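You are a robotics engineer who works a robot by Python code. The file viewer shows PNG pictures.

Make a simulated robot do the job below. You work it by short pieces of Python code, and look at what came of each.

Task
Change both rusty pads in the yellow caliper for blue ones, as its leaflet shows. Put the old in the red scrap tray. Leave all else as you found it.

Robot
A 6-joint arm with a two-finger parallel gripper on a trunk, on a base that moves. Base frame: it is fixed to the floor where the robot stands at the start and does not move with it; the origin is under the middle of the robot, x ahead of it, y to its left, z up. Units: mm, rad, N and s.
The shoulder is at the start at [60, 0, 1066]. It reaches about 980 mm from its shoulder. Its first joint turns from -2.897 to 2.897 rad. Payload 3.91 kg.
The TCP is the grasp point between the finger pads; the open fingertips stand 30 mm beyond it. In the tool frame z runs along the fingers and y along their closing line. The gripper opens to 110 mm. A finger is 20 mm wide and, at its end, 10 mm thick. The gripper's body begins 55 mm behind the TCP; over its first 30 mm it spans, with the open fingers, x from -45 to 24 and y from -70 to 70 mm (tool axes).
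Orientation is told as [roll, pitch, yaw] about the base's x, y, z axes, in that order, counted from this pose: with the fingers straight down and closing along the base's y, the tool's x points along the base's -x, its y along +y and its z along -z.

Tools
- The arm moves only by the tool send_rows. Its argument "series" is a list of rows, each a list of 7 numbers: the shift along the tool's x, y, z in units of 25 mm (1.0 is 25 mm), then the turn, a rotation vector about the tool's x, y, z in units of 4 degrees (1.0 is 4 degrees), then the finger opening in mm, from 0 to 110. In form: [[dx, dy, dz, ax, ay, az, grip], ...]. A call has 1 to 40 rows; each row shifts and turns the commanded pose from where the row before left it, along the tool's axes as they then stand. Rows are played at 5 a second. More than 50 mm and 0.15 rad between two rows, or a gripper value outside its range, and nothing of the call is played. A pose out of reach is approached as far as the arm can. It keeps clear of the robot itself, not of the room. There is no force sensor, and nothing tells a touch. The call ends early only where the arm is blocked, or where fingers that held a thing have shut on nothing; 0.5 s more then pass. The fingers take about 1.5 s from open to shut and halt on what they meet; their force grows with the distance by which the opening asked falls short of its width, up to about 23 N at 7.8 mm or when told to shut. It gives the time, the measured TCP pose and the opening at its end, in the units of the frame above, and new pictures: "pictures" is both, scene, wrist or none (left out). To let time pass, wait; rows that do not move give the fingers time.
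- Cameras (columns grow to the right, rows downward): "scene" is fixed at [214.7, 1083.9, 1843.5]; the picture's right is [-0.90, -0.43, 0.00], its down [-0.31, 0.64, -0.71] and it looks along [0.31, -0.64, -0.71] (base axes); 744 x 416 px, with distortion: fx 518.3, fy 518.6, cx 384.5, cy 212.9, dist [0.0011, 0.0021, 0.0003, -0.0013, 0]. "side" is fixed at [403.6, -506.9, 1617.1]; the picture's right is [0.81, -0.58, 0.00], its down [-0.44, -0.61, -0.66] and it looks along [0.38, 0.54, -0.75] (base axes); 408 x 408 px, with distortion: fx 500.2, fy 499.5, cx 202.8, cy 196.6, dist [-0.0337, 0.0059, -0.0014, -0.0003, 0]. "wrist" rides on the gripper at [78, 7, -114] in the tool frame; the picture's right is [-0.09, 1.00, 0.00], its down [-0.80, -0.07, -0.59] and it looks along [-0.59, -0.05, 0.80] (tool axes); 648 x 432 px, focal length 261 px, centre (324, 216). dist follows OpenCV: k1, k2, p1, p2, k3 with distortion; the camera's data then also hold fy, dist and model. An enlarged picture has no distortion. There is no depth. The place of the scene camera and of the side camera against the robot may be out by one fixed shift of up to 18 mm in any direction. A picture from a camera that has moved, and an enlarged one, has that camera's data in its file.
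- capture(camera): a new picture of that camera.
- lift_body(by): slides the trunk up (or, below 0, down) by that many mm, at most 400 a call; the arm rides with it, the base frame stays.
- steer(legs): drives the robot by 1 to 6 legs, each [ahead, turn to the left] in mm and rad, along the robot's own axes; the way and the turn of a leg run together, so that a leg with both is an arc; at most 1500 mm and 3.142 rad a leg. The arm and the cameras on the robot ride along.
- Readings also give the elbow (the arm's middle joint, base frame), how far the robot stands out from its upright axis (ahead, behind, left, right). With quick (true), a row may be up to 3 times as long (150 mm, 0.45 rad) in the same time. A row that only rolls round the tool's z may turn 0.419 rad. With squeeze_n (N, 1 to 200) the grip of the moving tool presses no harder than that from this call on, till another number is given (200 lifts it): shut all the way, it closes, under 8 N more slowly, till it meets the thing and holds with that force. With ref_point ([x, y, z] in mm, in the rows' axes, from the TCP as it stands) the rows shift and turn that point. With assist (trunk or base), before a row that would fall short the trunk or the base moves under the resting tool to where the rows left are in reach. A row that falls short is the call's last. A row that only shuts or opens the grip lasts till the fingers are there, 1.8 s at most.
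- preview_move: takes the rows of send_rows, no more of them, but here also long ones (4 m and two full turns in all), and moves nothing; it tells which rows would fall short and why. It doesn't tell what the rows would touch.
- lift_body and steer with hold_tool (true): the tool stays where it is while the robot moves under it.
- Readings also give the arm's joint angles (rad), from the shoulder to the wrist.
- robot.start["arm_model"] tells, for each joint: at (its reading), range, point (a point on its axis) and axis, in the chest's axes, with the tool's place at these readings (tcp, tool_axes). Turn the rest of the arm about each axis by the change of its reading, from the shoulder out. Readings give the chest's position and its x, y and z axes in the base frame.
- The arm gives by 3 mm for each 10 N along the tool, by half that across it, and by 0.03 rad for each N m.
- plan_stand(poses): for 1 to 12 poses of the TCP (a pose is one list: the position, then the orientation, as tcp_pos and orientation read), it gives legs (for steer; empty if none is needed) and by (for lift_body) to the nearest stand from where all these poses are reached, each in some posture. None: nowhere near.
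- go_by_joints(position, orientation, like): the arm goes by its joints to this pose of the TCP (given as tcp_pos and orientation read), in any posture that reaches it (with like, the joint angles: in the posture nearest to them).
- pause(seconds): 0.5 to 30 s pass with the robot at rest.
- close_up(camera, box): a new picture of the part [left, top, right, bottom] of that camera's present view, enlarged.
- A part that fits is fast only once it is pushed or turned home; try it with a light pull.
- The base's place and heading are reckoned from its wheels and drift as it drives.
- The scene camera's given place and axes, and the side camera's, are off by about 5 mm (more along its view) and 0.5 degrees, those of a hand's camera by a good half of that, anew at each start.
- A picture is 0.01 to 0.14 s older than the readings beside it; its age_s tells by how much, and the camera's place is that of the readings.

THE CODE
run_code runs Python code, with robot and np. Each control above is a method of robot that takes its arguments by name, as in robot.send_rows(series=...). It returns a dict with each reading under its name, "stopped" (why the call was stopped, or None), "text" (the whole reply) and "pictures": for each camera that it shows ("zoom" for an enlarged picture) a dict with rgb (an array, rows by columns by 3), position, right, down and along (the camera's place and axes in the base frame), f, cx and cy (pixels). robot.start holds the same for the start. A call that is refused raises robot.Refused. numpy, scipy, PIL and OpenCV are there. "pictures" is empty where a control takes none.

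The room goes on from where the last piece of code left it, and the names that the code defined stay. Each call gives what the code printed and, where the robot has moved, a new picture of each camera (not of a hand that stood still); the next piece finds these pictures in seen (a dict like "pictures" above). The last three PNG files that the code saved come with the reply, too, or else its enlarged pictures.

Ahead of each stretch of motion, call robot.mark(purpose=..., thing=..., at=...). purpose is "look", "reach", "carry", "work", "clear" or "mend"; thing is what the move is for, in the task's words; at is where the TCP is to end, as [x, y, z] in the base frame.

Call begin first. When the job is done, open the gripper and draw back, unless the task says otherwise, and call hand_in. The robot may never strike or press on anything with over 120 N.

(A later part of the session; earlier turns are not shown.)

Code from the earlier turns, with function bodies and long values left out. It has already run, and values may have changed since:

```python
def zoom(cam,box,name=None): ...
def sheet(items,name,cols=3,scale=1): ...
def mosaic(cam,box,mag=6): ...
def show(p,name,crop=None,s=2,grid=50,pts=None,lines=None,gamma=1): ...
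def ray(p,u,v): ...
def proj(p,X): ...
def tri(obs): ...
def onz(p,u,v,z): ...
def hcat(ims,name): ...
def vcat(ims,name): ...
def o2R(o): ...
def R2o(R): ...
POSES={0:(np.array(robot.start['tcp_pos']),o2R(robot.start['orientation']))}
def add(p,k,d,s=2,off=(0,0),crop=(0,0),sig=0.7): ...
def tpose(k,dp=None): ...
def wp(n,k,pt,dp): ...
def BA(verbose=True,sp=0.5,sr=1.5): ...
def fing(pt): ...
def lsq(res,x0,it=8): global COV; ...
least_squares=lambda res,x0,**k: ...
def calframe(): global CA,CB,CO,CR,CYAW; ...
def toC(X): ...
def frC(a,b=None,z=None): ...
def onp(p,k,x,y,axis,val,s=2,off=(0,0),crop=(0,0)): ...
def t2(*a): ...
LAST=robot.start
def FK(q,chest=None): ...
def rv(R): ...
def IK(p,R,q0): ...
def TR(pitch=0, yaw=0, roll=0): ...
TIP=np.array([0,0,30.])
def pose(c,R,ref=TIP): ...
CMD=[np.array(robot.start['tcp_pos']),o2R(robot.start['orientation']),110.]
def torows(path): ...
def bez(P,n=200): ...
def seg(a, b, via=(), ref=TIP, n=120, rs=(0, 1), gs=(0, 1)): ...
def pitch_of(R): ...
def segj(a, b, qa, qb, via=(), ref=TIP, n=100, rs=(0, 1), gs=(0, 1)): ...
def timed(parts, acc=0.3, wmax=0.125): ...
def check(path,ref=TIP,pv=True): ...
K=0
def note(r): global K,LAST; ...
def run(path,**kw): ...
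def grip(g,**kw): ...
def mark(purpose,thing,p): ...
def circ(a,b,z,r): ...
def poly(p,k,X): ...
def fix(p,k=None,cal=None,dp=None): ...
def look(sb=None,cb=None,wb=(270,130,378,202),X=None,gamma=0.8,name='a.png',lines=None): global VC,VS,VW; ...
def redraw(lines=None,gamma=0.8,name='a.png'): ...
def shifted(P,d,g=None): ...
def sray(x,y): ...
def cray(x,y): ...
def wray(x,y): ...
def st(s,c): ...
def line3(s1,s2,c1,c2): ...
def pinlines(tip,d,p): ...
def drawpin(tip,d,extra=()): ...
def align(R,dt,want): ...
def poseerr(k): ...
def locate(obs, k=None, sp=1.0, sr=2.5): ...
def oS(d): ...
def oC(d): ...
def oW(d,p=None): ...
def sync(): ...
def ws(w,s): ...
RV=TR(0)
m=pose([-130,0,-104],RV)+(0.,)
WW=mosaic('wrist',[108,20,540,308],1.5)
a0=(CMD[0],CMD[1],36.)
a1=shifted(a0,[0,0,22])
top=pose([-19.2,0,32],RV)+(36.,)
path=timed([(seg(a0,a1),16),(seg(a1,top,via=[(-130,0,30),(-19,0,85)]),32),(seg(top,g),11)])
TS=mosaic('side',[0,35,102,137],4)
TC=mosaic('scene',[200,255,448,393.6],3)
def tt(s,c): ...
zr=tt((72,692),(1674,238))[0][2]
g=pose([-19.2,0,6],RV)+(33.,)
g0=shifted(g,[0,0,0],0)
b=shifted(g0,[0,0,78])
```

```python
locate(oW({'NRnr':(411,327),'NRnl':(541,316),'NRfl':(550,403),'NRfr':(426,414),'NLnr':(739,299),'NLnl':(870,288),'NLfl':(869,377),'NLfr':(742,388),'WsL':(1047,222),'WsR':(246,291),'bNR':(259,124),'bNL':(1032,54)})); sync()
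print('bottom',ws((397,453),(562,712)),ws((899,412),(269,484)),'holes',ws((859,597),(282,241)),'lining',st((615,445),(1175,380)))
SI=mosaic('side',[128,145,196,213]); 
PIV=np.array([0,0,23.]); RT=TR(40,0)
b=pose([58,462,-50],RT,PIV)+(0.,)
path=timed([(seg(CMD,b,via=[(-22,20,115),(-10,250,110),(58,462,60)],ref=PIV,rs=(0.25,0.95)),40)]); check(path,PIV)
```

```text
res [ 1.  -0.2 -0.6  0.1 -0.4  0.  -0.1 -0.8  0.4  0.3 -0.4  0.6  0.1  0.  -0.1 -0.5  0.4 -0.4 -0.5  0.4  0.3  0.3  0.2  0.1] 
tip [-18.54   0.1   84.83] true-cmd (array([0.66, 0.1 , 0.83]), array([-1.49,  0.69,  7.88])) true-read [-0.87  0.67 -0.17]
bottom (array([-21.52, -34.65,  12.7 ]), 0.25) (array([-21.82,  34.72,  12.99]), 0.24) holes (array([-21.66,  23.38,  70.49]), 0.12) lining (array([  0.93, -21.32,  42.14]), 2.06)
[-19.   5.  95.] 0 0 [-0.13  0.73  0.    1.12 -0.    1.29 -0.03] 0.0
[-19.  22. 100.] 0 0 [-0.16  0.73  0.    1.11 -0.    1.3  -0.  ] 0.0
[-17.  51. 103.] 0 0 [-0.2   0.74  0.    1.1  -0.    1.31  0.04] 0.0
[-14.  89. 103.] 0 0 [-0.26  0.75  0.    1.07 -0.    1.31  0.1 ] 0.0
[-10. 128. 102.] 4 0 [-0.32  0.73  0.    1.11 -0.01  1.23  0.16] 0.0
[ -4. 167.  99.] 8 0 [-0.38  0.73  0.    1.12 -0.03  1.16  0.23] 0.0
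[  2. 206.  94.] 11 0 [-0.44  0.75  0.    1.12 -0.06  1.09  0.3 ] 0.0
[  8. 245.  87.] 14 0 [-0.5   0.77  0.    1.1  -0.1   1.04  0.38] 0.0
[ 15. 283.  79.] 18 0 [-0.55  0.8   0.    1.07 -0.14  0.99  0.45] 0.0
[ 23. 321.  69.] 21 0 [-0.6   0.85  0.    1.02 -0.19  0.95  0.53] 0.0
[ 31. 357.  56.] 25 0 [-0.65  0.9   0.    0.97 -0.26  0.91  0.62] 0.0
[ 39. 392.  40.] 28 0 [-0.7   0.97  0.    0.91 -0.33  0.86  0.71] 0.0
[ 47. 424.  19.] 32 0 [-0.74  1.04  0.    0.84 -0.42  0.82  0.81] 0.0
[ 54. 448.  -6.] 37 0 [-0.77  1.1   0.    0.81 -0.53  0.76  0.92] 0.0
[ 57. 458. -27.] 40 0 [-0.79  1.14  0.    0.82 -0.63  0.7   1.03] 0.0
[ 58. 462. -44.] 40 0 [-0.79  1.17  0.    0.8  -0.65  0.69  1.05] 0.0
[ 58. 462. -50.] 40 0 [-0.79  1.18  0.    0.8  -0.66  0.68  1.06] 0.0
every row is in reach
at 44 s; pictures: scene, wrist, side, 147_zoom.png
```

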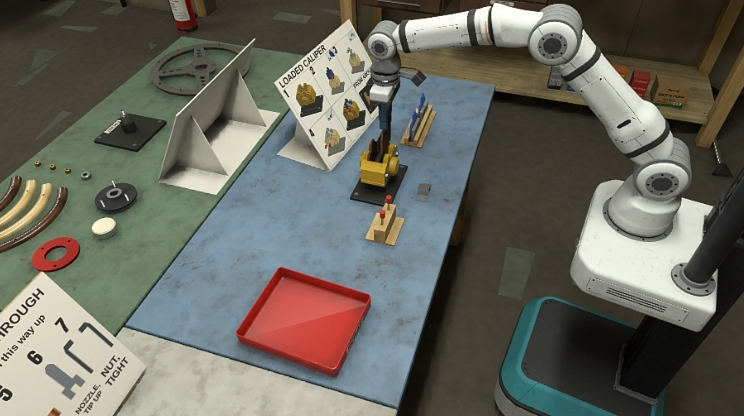

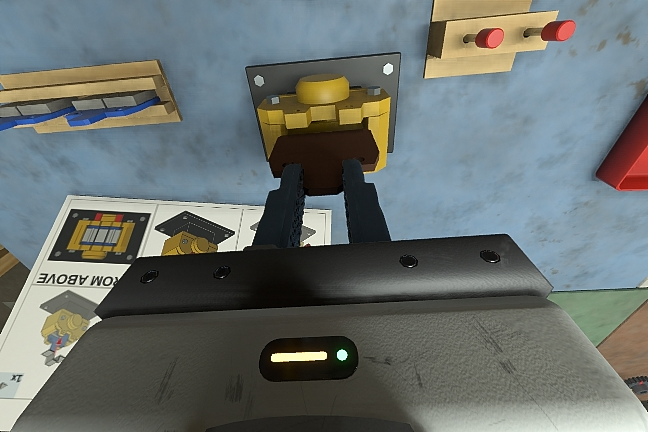

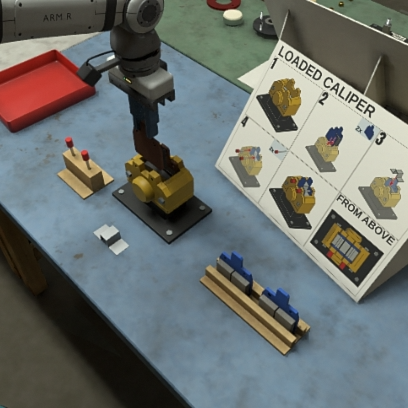

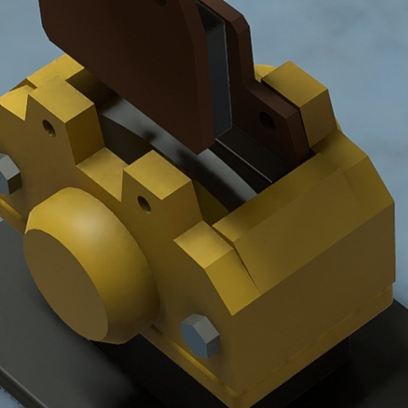

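```python
run(path)
look(X=(75,462,-85),wb=(216,60,432,204))
```

```text
K 22 t 46.5 stopped stopped in row 13: the held thing left the tool; the commanded pose is now the measured one tipC [ 42.71 391.51  31.  ] w 0.0 | read-cmd [-14.75 -70.38  89.78] mrad [ -2.36 203.13  -2.97] q [-0.702, 0.976, 0.0, 0.897, -0.337, 0.866, 0.717] chest [0.1, 0.3, 1065.6] [-0.5, 0.0, -0.002]
time: 46.5
tcp_pos: [704.3, 475.7, 1003.8]
orientation: [-0.003, -0.495, 0.152]
width: 0.0
joint angles: [-0.702, 0.976, 0.0, 0.897, -0.337, 0.866, 0.717]
elbow: [326.4, 228.8, 1258.3]
joints allow a turn about the tool's z of: [2.269, -3.665]
trunk travel left (down, up): [-491.0, 119.0]
robot x, y, heading: [-0.5, 0.0, -0.002]
stands out: [728.0, 260.0, 531.0, 263.0]
chest position: [0.1, 0.3, 1065.6]
chest axes: [[1.0, 0.0, 0.0001], [0.0, 1.0, 0.0003], [-0.0001, -0.0003, 1.0]]
stopped in row 13: the held thing left the tool; the commanded pose is now the measured one
at 47 s; pictures: scene, wrist, side, a.png, w.png
```

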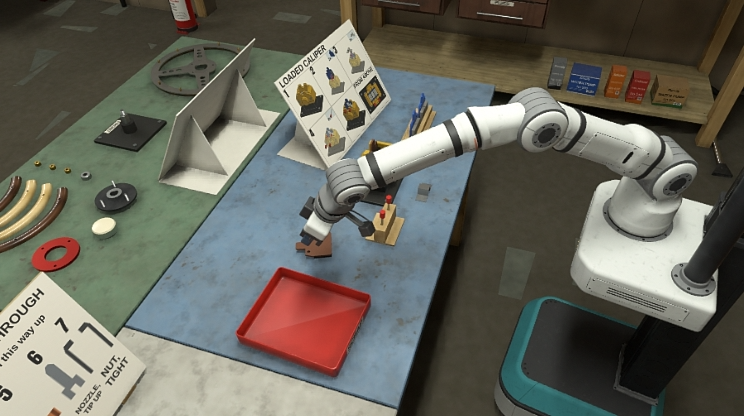

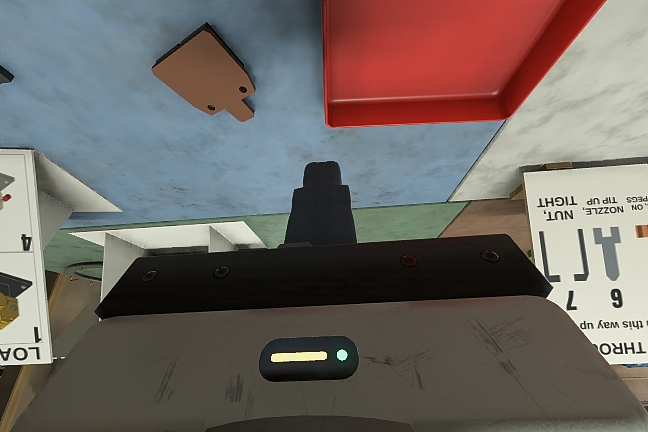

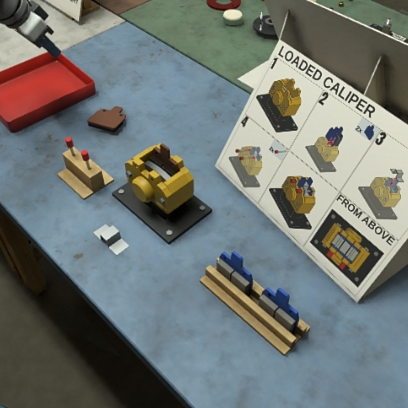

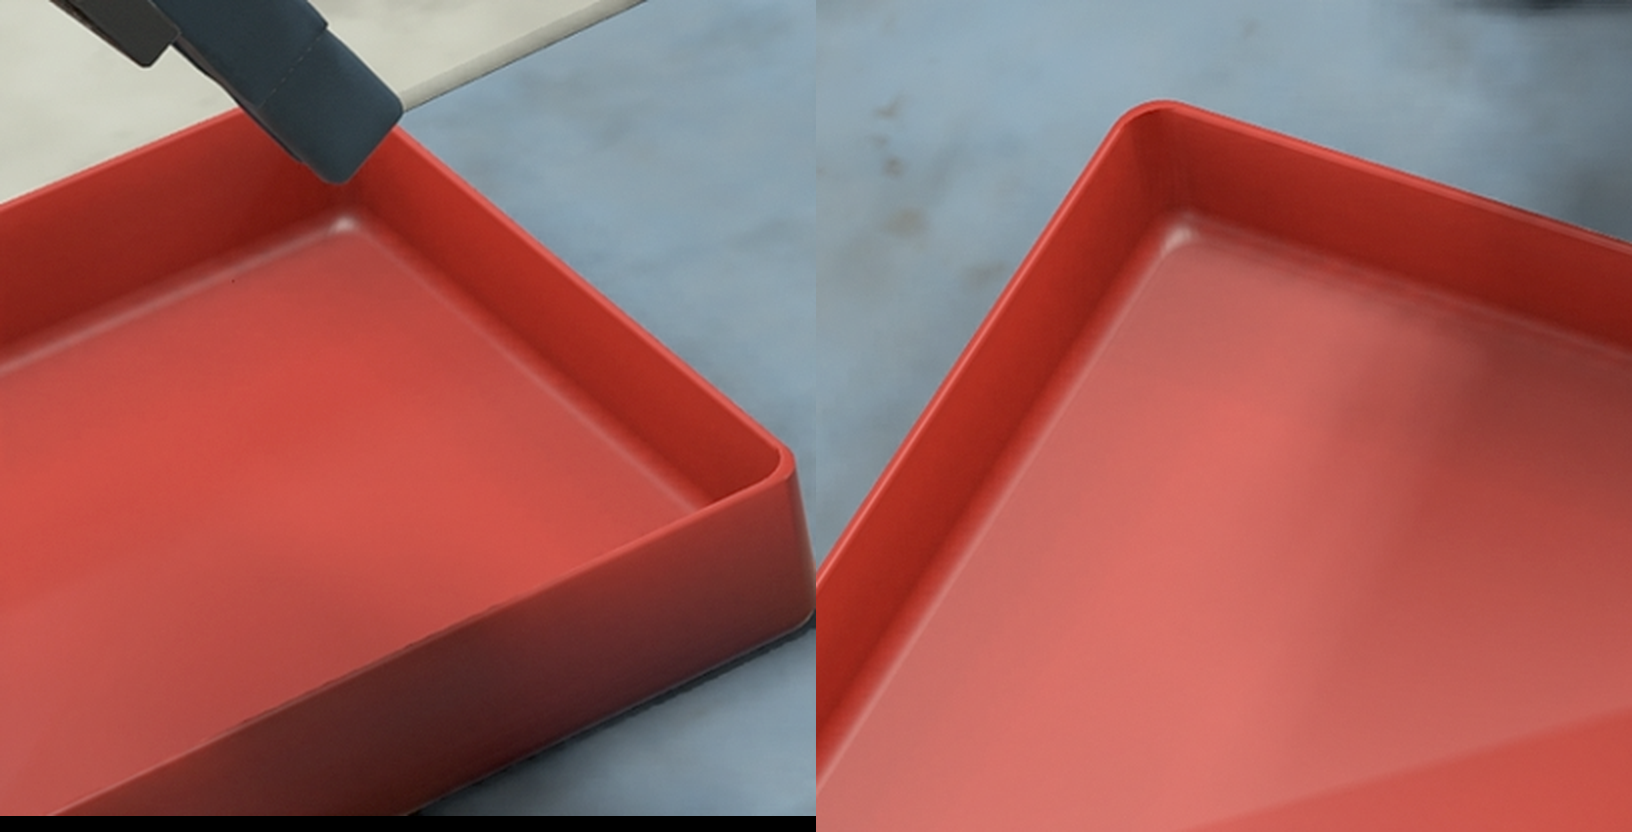

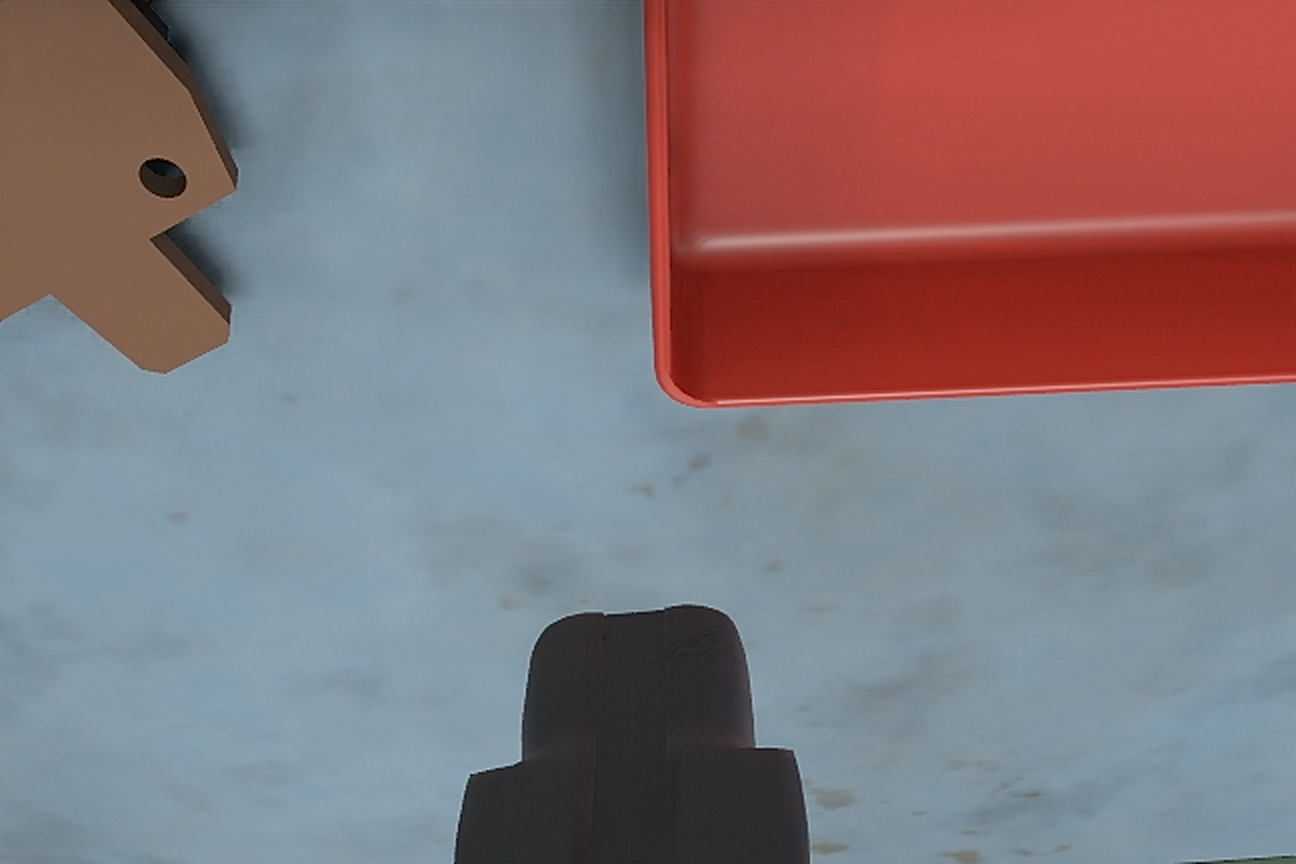

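```python
CMD[:]=[POSES[K][0].copy(),POSES[K][1].copy(),0.]
look(X=(60,270,-112),wb=(115,10,295,130))
VB=mosaic('side',[50,120,118,188]); VB2=mosaic('scene',[325,180,449,249.3])
hcat([show(VB,None,grid=0),show(VB2,None,crop=(168,0,576,416),grid=0)],'c.png')
```

```text
at 47 s; pictures: a.png, w.png, c.png
```

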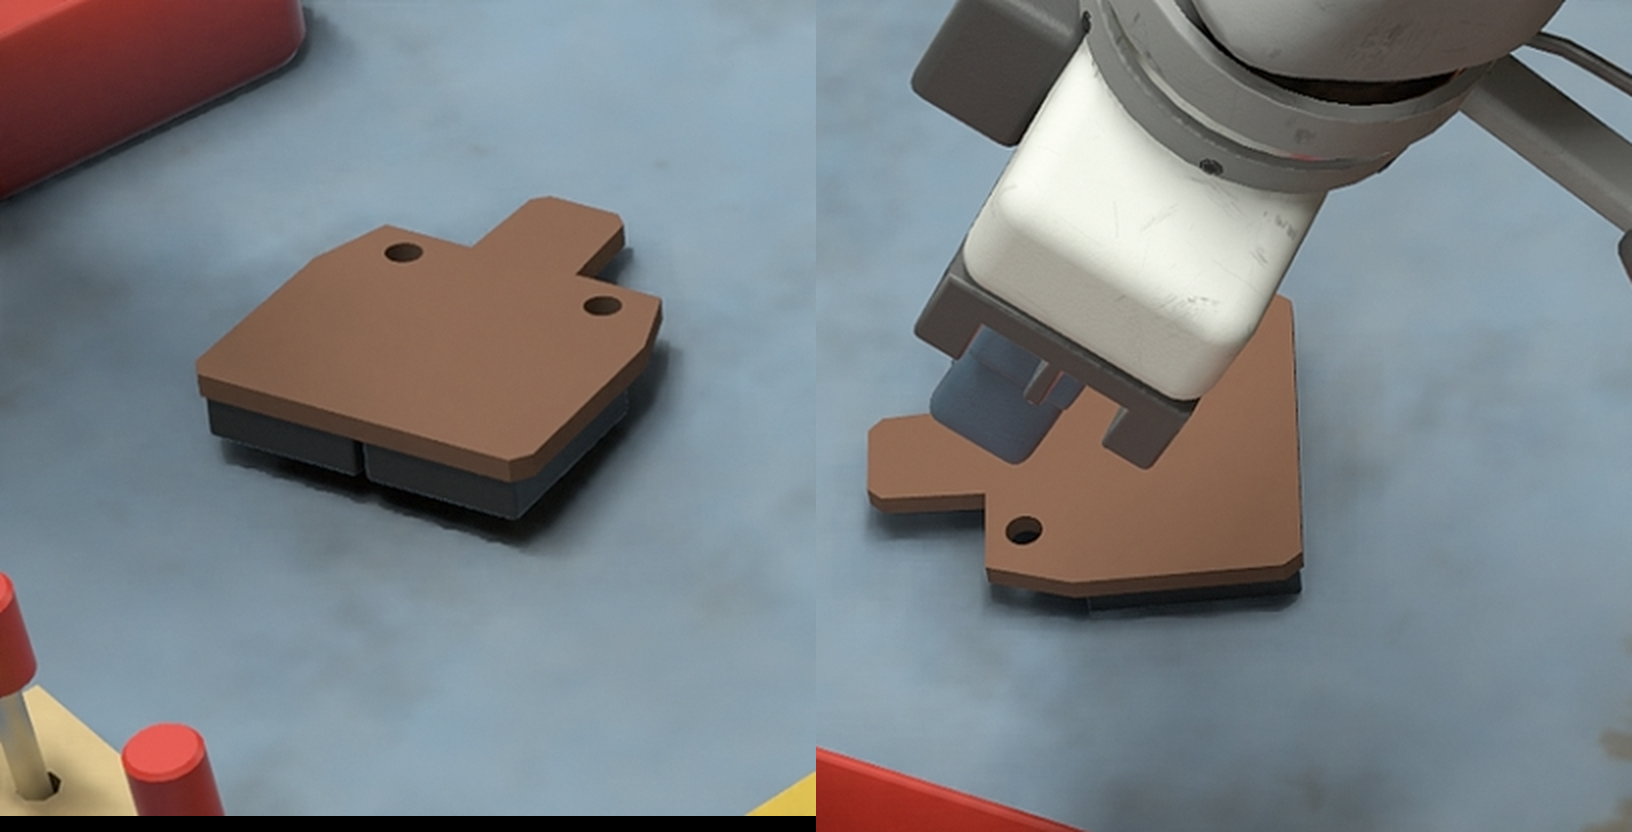

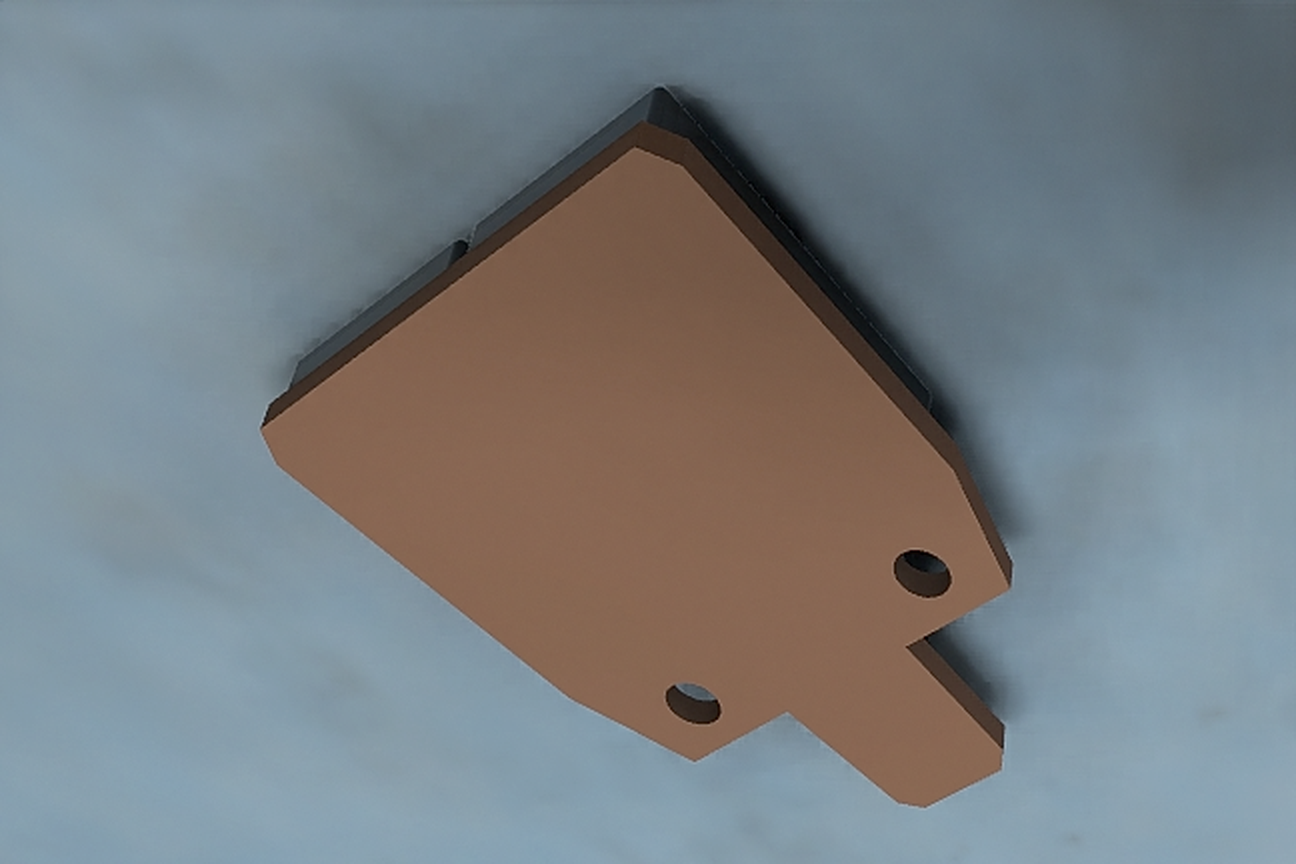

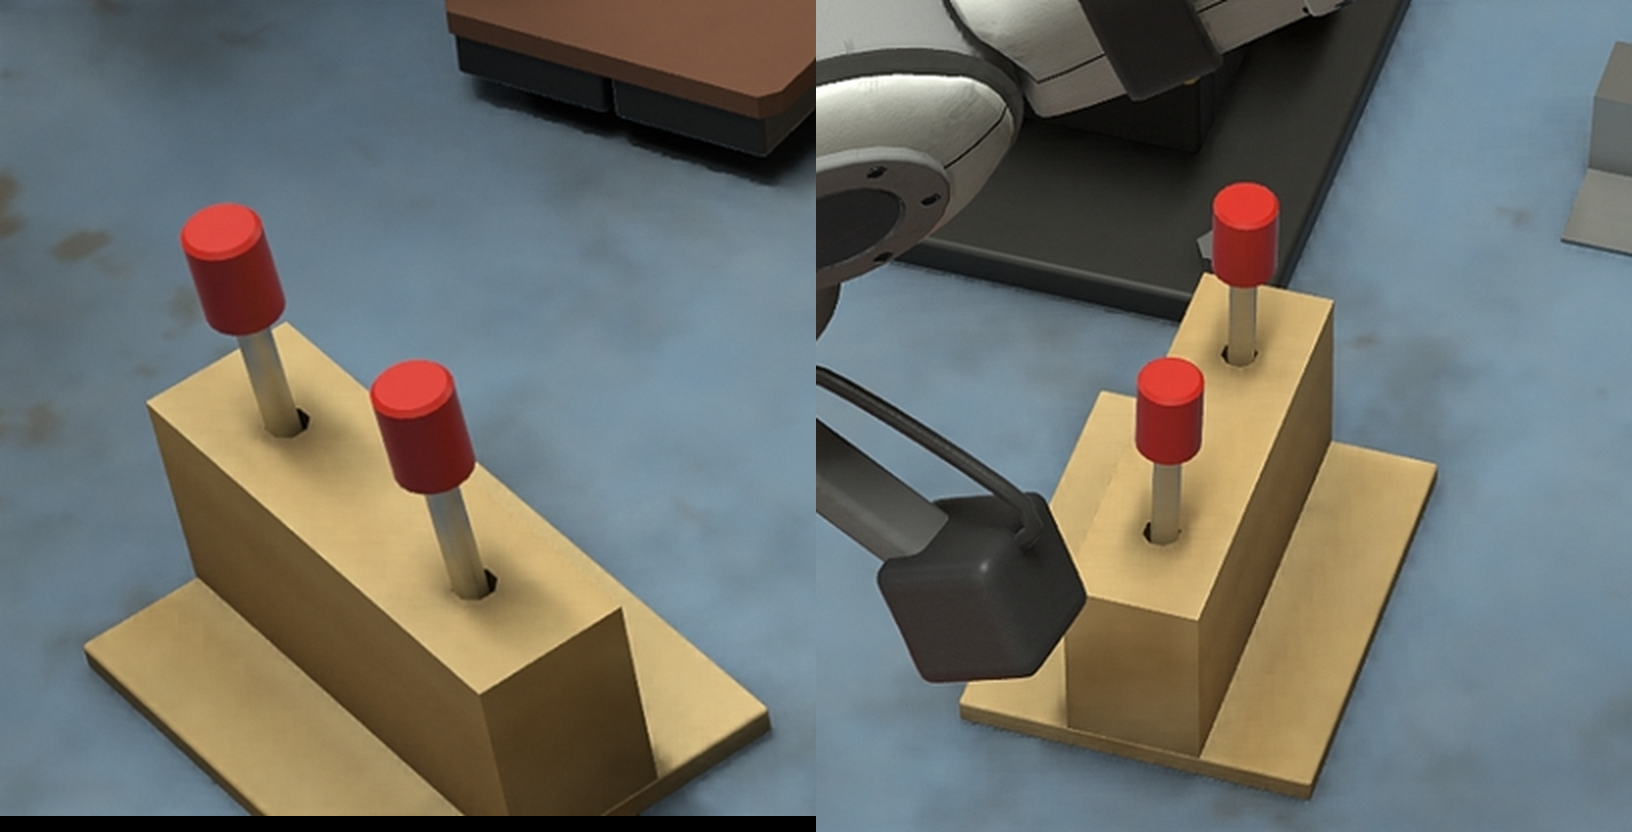

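```python
h1=st((403,252),(1023,530)); print(h1,ws((922,573),(403,252)),ws((693,703),(602,305)))
zt=h1[0][2]
P=[onp(VS,K,x,y,2,zt) for x,y in[(403,252),(602,305),(198,375),(510,461),(531,198),(625,225)]]; print(np.array(P))
bot=(P[2]+P[3])/2; u=(P[0]+P[1])/2-bot; print(np.linalg.norm(u)); u/=np.linalg.norm(u); w=P[2]-P[3]; yawP=np.degrees(np.arctan2(-w[0],w[1])); print(yawP,np.degrees(np.arctan2(u[1],u[0])))
com=bot+32*u; print(com)
for n,s,c in(('L',(222,228),(1170,379)),('R',(413,385),(1246,204))):
    X,e=tri([(fix(VB),s[0]/2-.25,s[1]/2-.25),(fix(VB2),(c[0]-816)/2-.25+168,c[1]/2-.25)]); print(n,toC(X),e)
for pit in(0,10,15,20,25):
    R=TR(pit,yawP); print(pit,IK(*pose([com[0],com[1],-121],R),LAST['joint angles']),IK(*pose([-40,470,-118],R),LAST['joint angles']),IK(*pose([-35,530,-118],R),LAST['joint angles']))
```

```text
(array([  88.85,  311.24, -112.45]), 0.2) (array([  88.42,  310.42, -111.73]), 0.17) (array([ 106.47,  268.35, -111.19]), 0.36)
[[  89.09  311.33 -112.45]
 [ 107.75  269.93 -112.45]
 [  36.51  308.86 -112.45]
 [  65.19  244.96 -112.45]
 [ 118.5   307.01 -112.45]
 [ 126.92  286.7  -112.45]]
49.50926310520401
24.173315208394296 16.080333736888377
[  81.59  285.78 -112.45]
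L [-72.8  198.44 -29.3 ] [0.0952862657621366, 0.09528626576232435]
R [-72.25 143.63 -29.34] [0.2134672519381773, 0.21346725193808927]
0 (array([-0.49,  1.48,  0.  ,  0.2 ,  0.  ,  1.41, -0.09]), np.float64(27.84537417455538)) (array([-0.77,  1.48,  0.  ,  0.2 ,  0.  ,  1.45,  0.19]), np.float64(7.663593213317779)) (array([-0.82,  1.48,  0.  ,  0.2 ,  0.  ,  1.39,  0.25]), np.float64(40.58980068636768))
10 (array([-0.48,  1.36,  0.  ,  0.46,  0.02,  1.14, -0.1 ]), np.float64(3.639568496498113e-13)) (array([-0.78,  1.21,  0.  ,  0.76, -0.04,  1.  ,  0.22]), np.float64(1.0320939677027864e-11)) (array([-0.83,  1.48,  0.  ,  0.2 , -0.05,  1.28,  0.27]), np.float64(8.01098928880029))
15 (array([-0.48,  1.24,  0.  ,  0.72,  0.03,  0.92, -0.11]), np.float64(2.4104029091212555e-13)) (array([-0.78,  1.14,  0.  ,  0.92, -0.07,  0.82,  0.25]), np.float64(6.648489737874347e-13)) (array([-0.84,  1.34,  0.  ,  0.51, -0.08,  1.04,  0.3 ]), np.float64(4.783650366595334e-13))
20 (array([-0.48,  1.17,  0.  ,  0.89,  0.05,  0.73, -0.13]), np.float64(4.800826100831975e-14)) (array([-0.79,  1.09,  0.  ,  1.05, -0.12,  0.66,  0.29]), np.float64(3.2332886814080803e-13)) (array([-0.85,  1.24,  0.  ,  0.74, -0.12,  0.83,  0.34]), np.float64(2.215844726896182e-13))
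25 (array([-0.48,  1.12,  0.  ,  1.02,  0.08,  0.57, -0.15]), np.float64(5.412619983477074e-13)) (array([-0.79,  1.05,  0.  ,  1.16, -0.19,  0.51,  0.36]), np.float64(4.357087738579571e-12)) (array([-0.85,  1.18,  0.  ,  0.89, -0.19,  0.66,  0.41]), np.float64(9.147913166413436e-12))
at 47 s; pictures: none, as the robot has not moved
```

```python
Q=[]
for w_,s_,c_ in[((635,147),(198,375),(1302,553)),((261,429),(510,461),(1291,300)),((1011,588),(386,225),(986,569)),((695,762),(660,297),None),((1001,769),(550,197),(868,490)),((925,807),(620,214),(868,431)),((922,573),(403,252),(1023,530)),((693,703),(602,305),None)]:
    print(ws(w_,s_),st(s_,c_) if c_ else None); Q.append(st(s_,c_)[0] if c_ else ws(w_,s_)[0])
VSo=VS
look(X=(60,270,-112),wb=(115,10,295,130)); print(np.abs(VS['rgb'].astype(int)-VSo['rgb']).mean())
```

```text
(array([  29.9 ,  300.52, -105.88]), 2.44) (array([  30.78,  302.53, -107.47]), 2.49)
(array([  57.91,  237.07, -106.24]), 2.96) (array([  58.67,  237.81, -106.14]), 2.28)
(array([  92.64,  321.64, -113.08]), 0.34) (array([  92.63,  322.3 , -113.95]), 0.15)
(array([ 117.36,  263.09, -111.72]), 0.12) None
(array([ 125.28,  308.74, -115.03]), 1.68) (array([ 125.07,  308.74, -115.92]), 0.99)
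(array([ 131.8 ,  293.94, -114.82]), 1.47) (array([ 131.73,  293.86, -115.47]), 1.02)
(array([  88.42,  310.42, -111.73]), 0.17) (array([  88.85,  311.24, -112.45]), 0.2)
(array([ 106.47,  268.35, -111.19]), 0.36) None
0.8252414936562861
at 47 s; pictures: a.png, w.png
```

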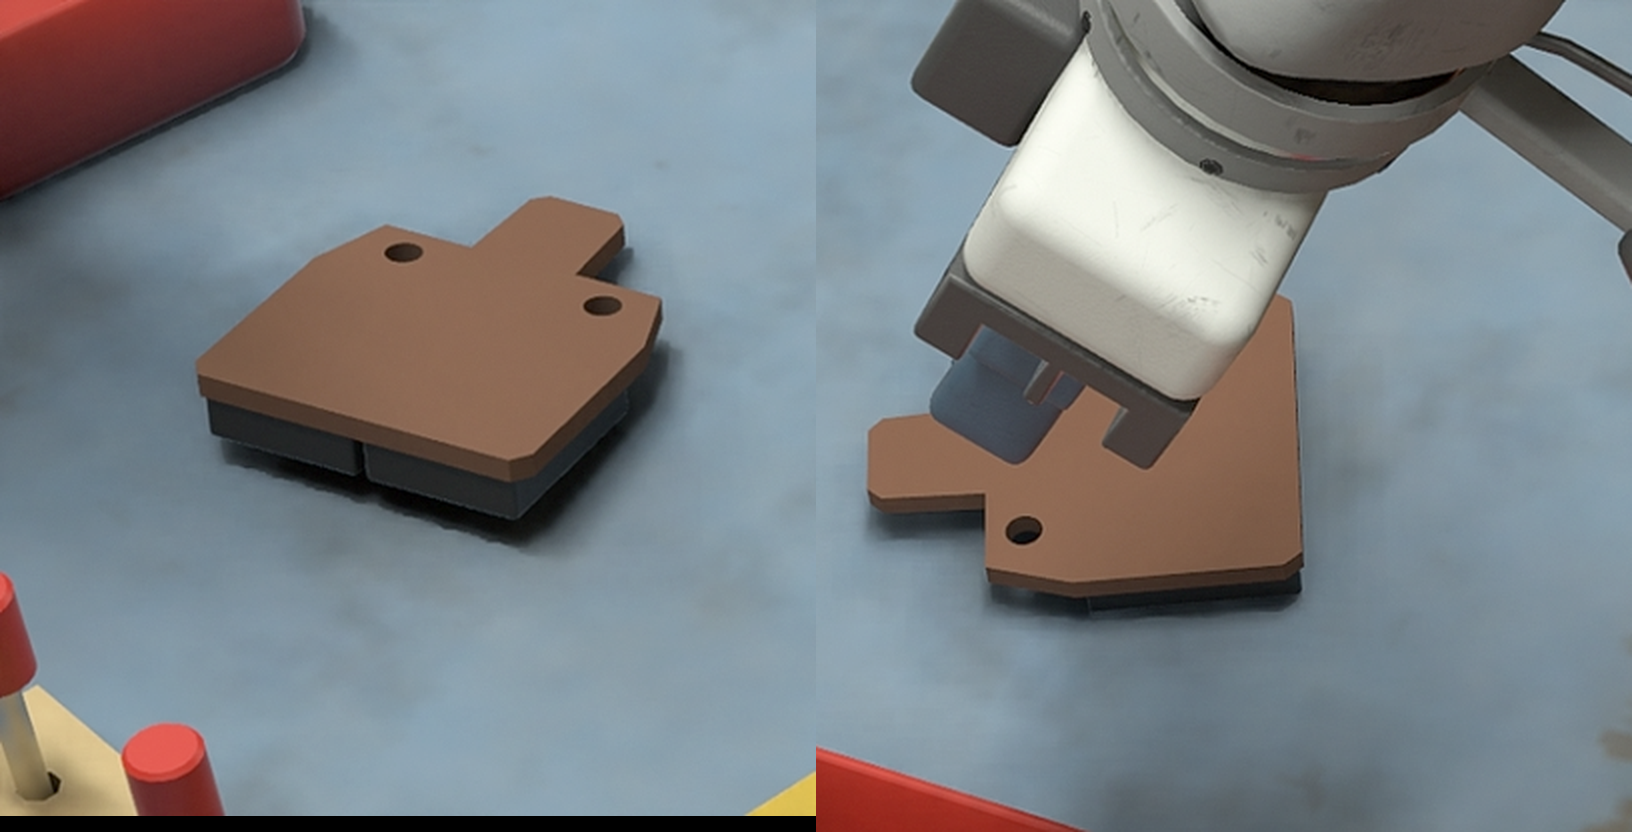

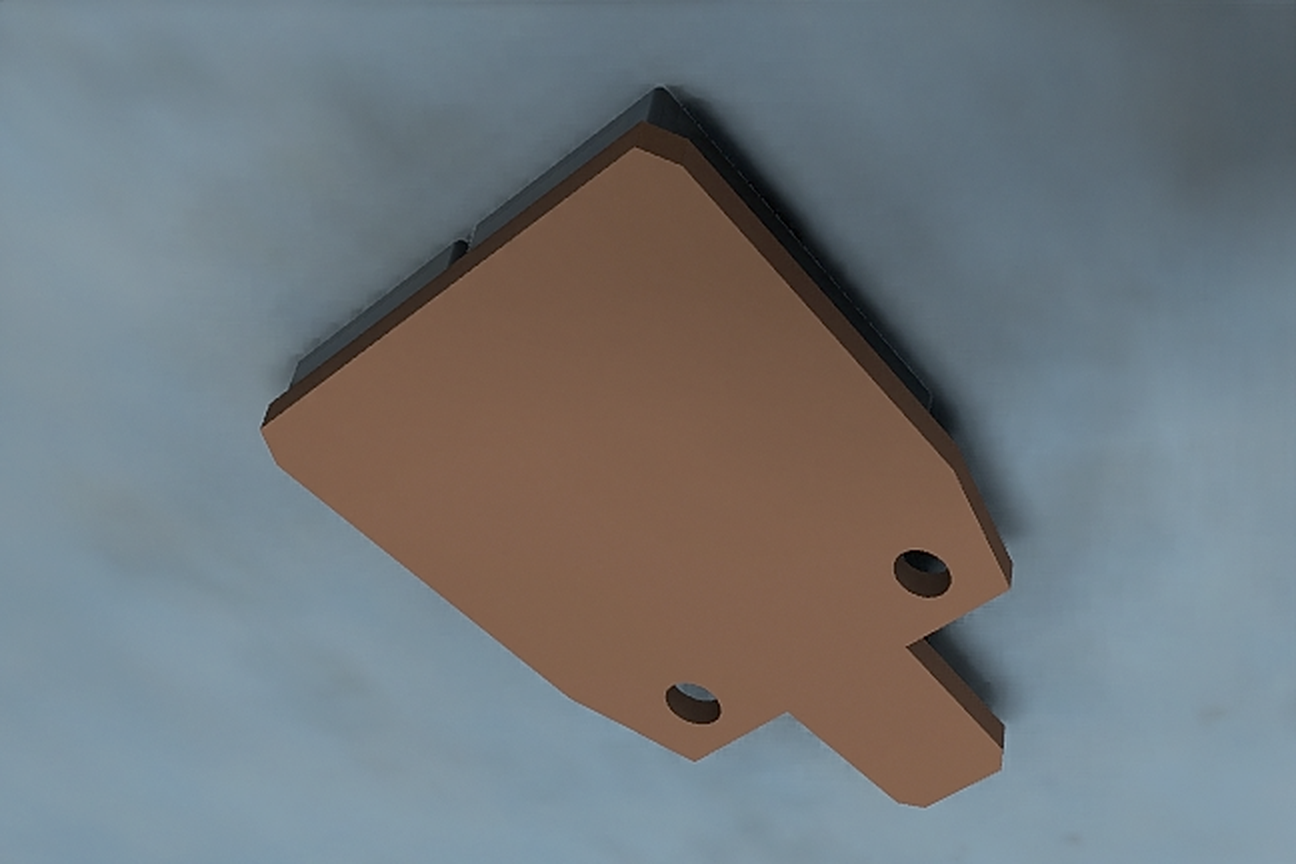

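```python
robot.mark(purpose='mend',thing='fallen rusty pad on the bench',at=[float(v) for v in pose([76,285,-120],TR(15,24))[0]])
note(robot.pause(seconds=0.5))
look(X=(60,270,-112),wb=(115,10,295,130))
```

```text
K 23 t 47.1 stopped None tipC [ 43.53 392.2   31.2 ] w 0.0 | read-cmd [0.81 0.68 0.2 ] mrad [-0.88  0.    1.52] q [-0.702, 0.977, 0.0, 0.895, -0.335, 0.866, 0.716] chest [0.4, 0.7, 1065.6] [-0.5, 0.0, -0.002]
at 47 s; pictures: scene, wrist, side, a.png, w.png
```

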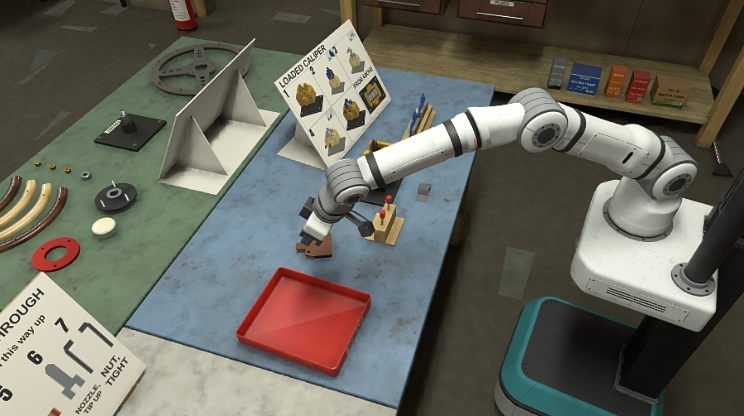

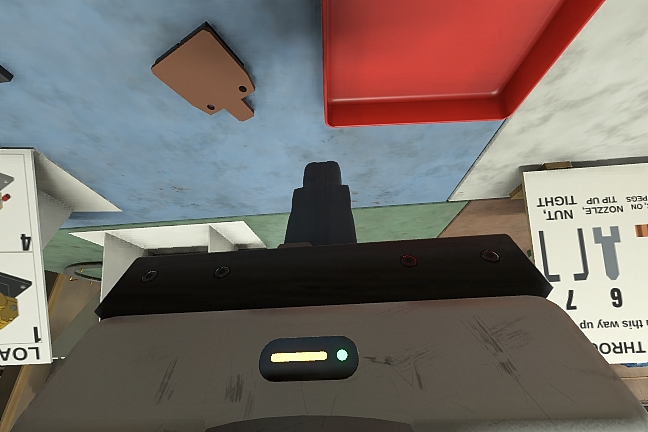

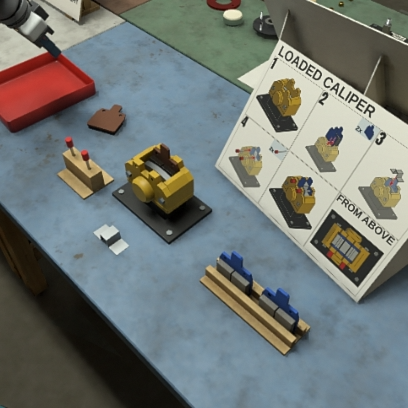

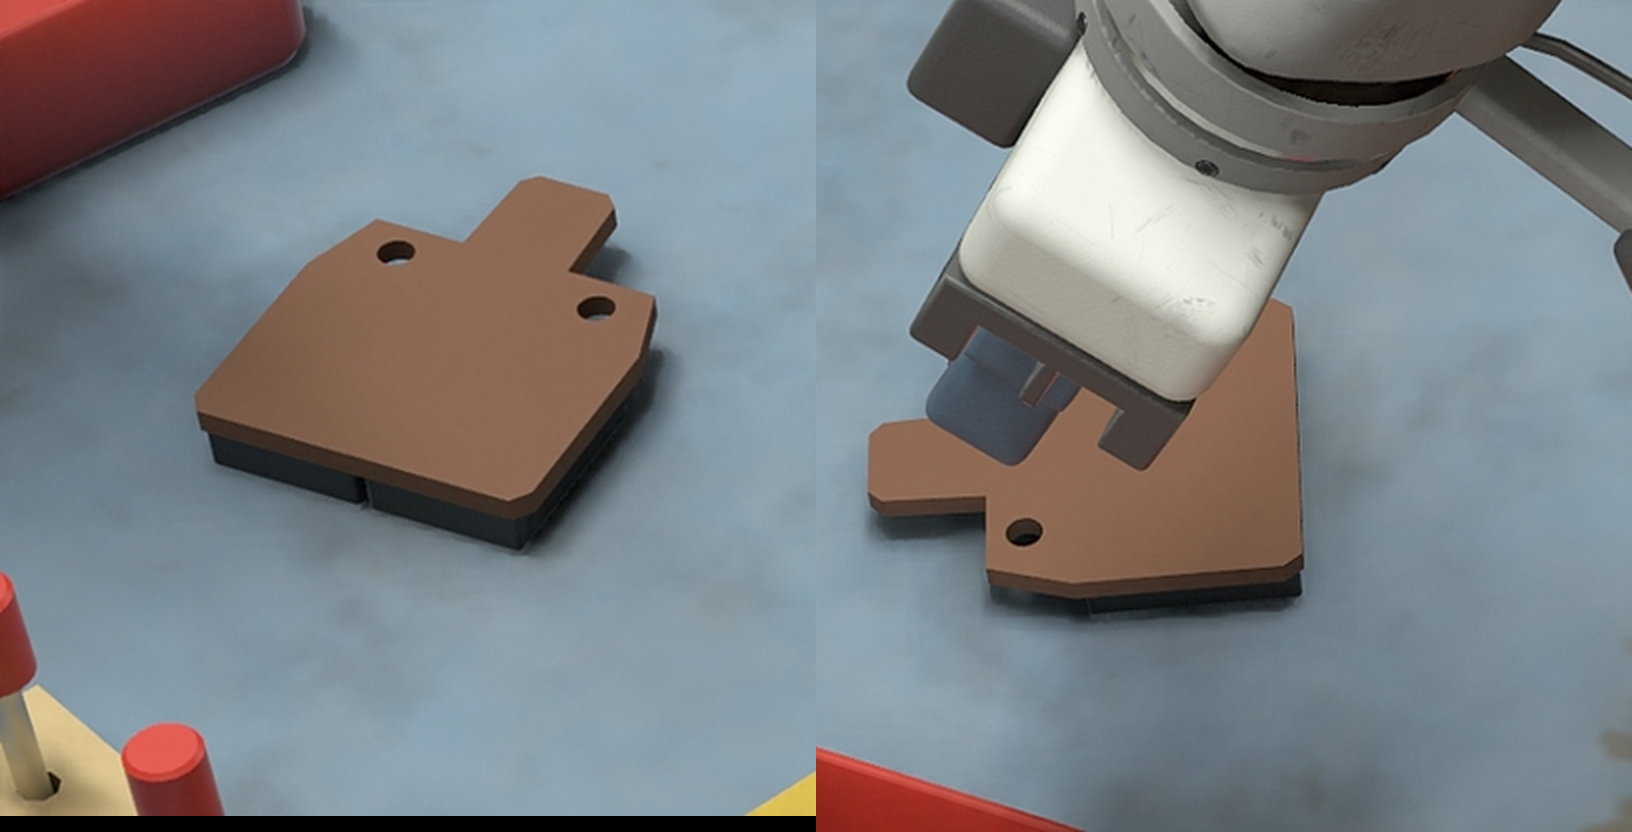

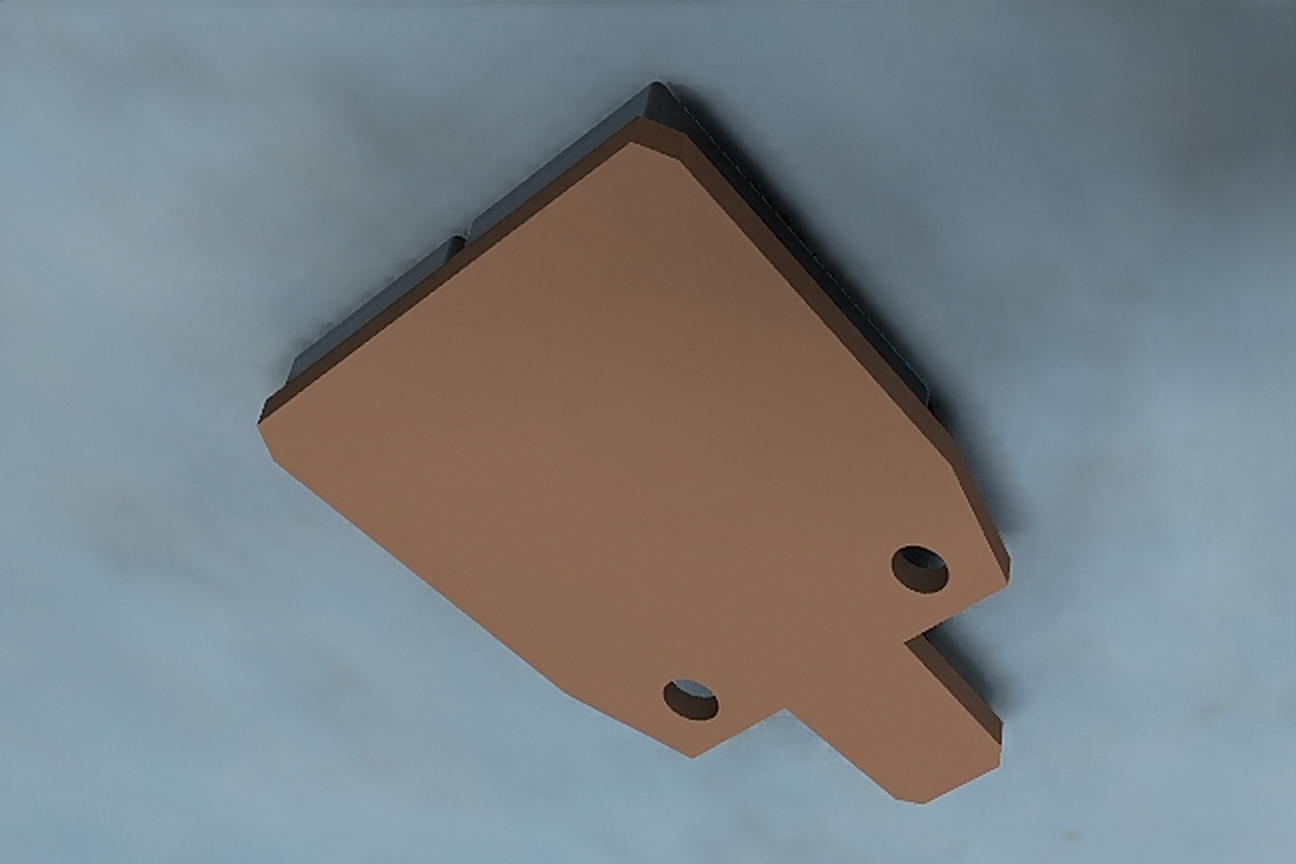

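```python
Q=[st((196,412),(1302,554)),st((511,501),(1291,305)),st((377,219),(986,570)),st((540,176),(868,492)),st((608,194),(868,434)),st((395,252),(1023,532))]; print(Q)
bot=(Q[0][0]+Q[1][0])/2; u=(Q[3][0]+Q[4][0])/2-bot; print(np.linalg.norm(u)); u/=np.linalg.norm(u); yawP=np.degrees(np.arctan2(u[1],u[0])); com=bot+31.5*u; print(yawP,com)
CMD[:]=[(POSES[K][0]+POSES[K-1][0])/2,POSES[K][1].copy(),0.]
RG=TR(16,yawP); tipg=np.array([com[0]+2.3*u[0],com[1]+2.3*u[1],-121.3]); zdir=RG[:,2]@CR
pre=pose(tipg-26*zdir,RG)+(94.,)
path=timed([(seg(CMD,pre,via=[tipg-110*zdir],gs=(0,0.6)),30)]); check(path,pv=False)
run(path)
look(X=com,wb=(216,60,432,204))
```

```text
[(array([  29.81,  300.06, -112.52]), 0.16), (array([  58.08,  235.27, -112.25]), 0.11), (array([  91.73,  323.64, -112.55]), 0.01), (array([ 124.25,  311.39, -112.42]), 0.01), (array([ 130.68,  296.77, -112.14]), 0.19), (array([  88.  ,  312.19, -112.12]), 0.24)]
91.10917340303094
23.561458089124514 [  72.82  280.26 -112.35]
[ 43. 388.  29.] 28 3 [-0.69  0.97  0.    0.92 -0.33  0.85  0.7 ] 0.0
[ 44. 375.  24.] 27 11 [-0.67  0.95  0.    0.96 -0.31  0.83  0.65] 0.0
[ 45. 354.  15.] 26 26 [-0.64  0.94  0.    1.01 -0.27  0.79  0.57] 0.0
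[ 47. 331.   1.] 25 46 [-0.6   0.93  0.    1.05 -0.21  0.76  0.45] 0.0
[ 50. 309. -17.] 23 69 [-0.56  0.94  0.    1.07 -0.15  0.75  0.31] 0.0
[ 54. 292. -38.] 20 94 [-0.52  0.97  0.    1.06 -0.08  0.75  0.17] 0.0
[ 60. 281. -61.] 18 94 [-0.5   1.03  0.    1.01 -0.02  0.78  0.04] 0.0
[ 64. 278. -81.] 16 94 [-0.48  1.08  0.    0.95  0.01  0.81 -0.05] 0.0
[ 67. 278. -92.] 15 94 [-0.48  1.12  0.    0.91  0.03  0.83 -0.09] 0.0
[ 68. 278. -96.] 15 94 [-0.48  1.13  0.    0.89  0.03  0.84 -0.1 ] 0.0
K 24 t 49.6 stopped None tipC [ 68.74 280.36 -96.96] w 93.7 | read-cmd [ 0.39  2.18 -0.63] mrad [-3.54  0.92 -3.33] q [-0.482, 1.133, 0.0, 0.883, 0.026, 0.848, -0.094] chest [0.4, 0.6, 1065.6] [-0.5, 0.0, -0.002]
at 50 s; pictures: scene, wrist, side, a.png, w.png
```

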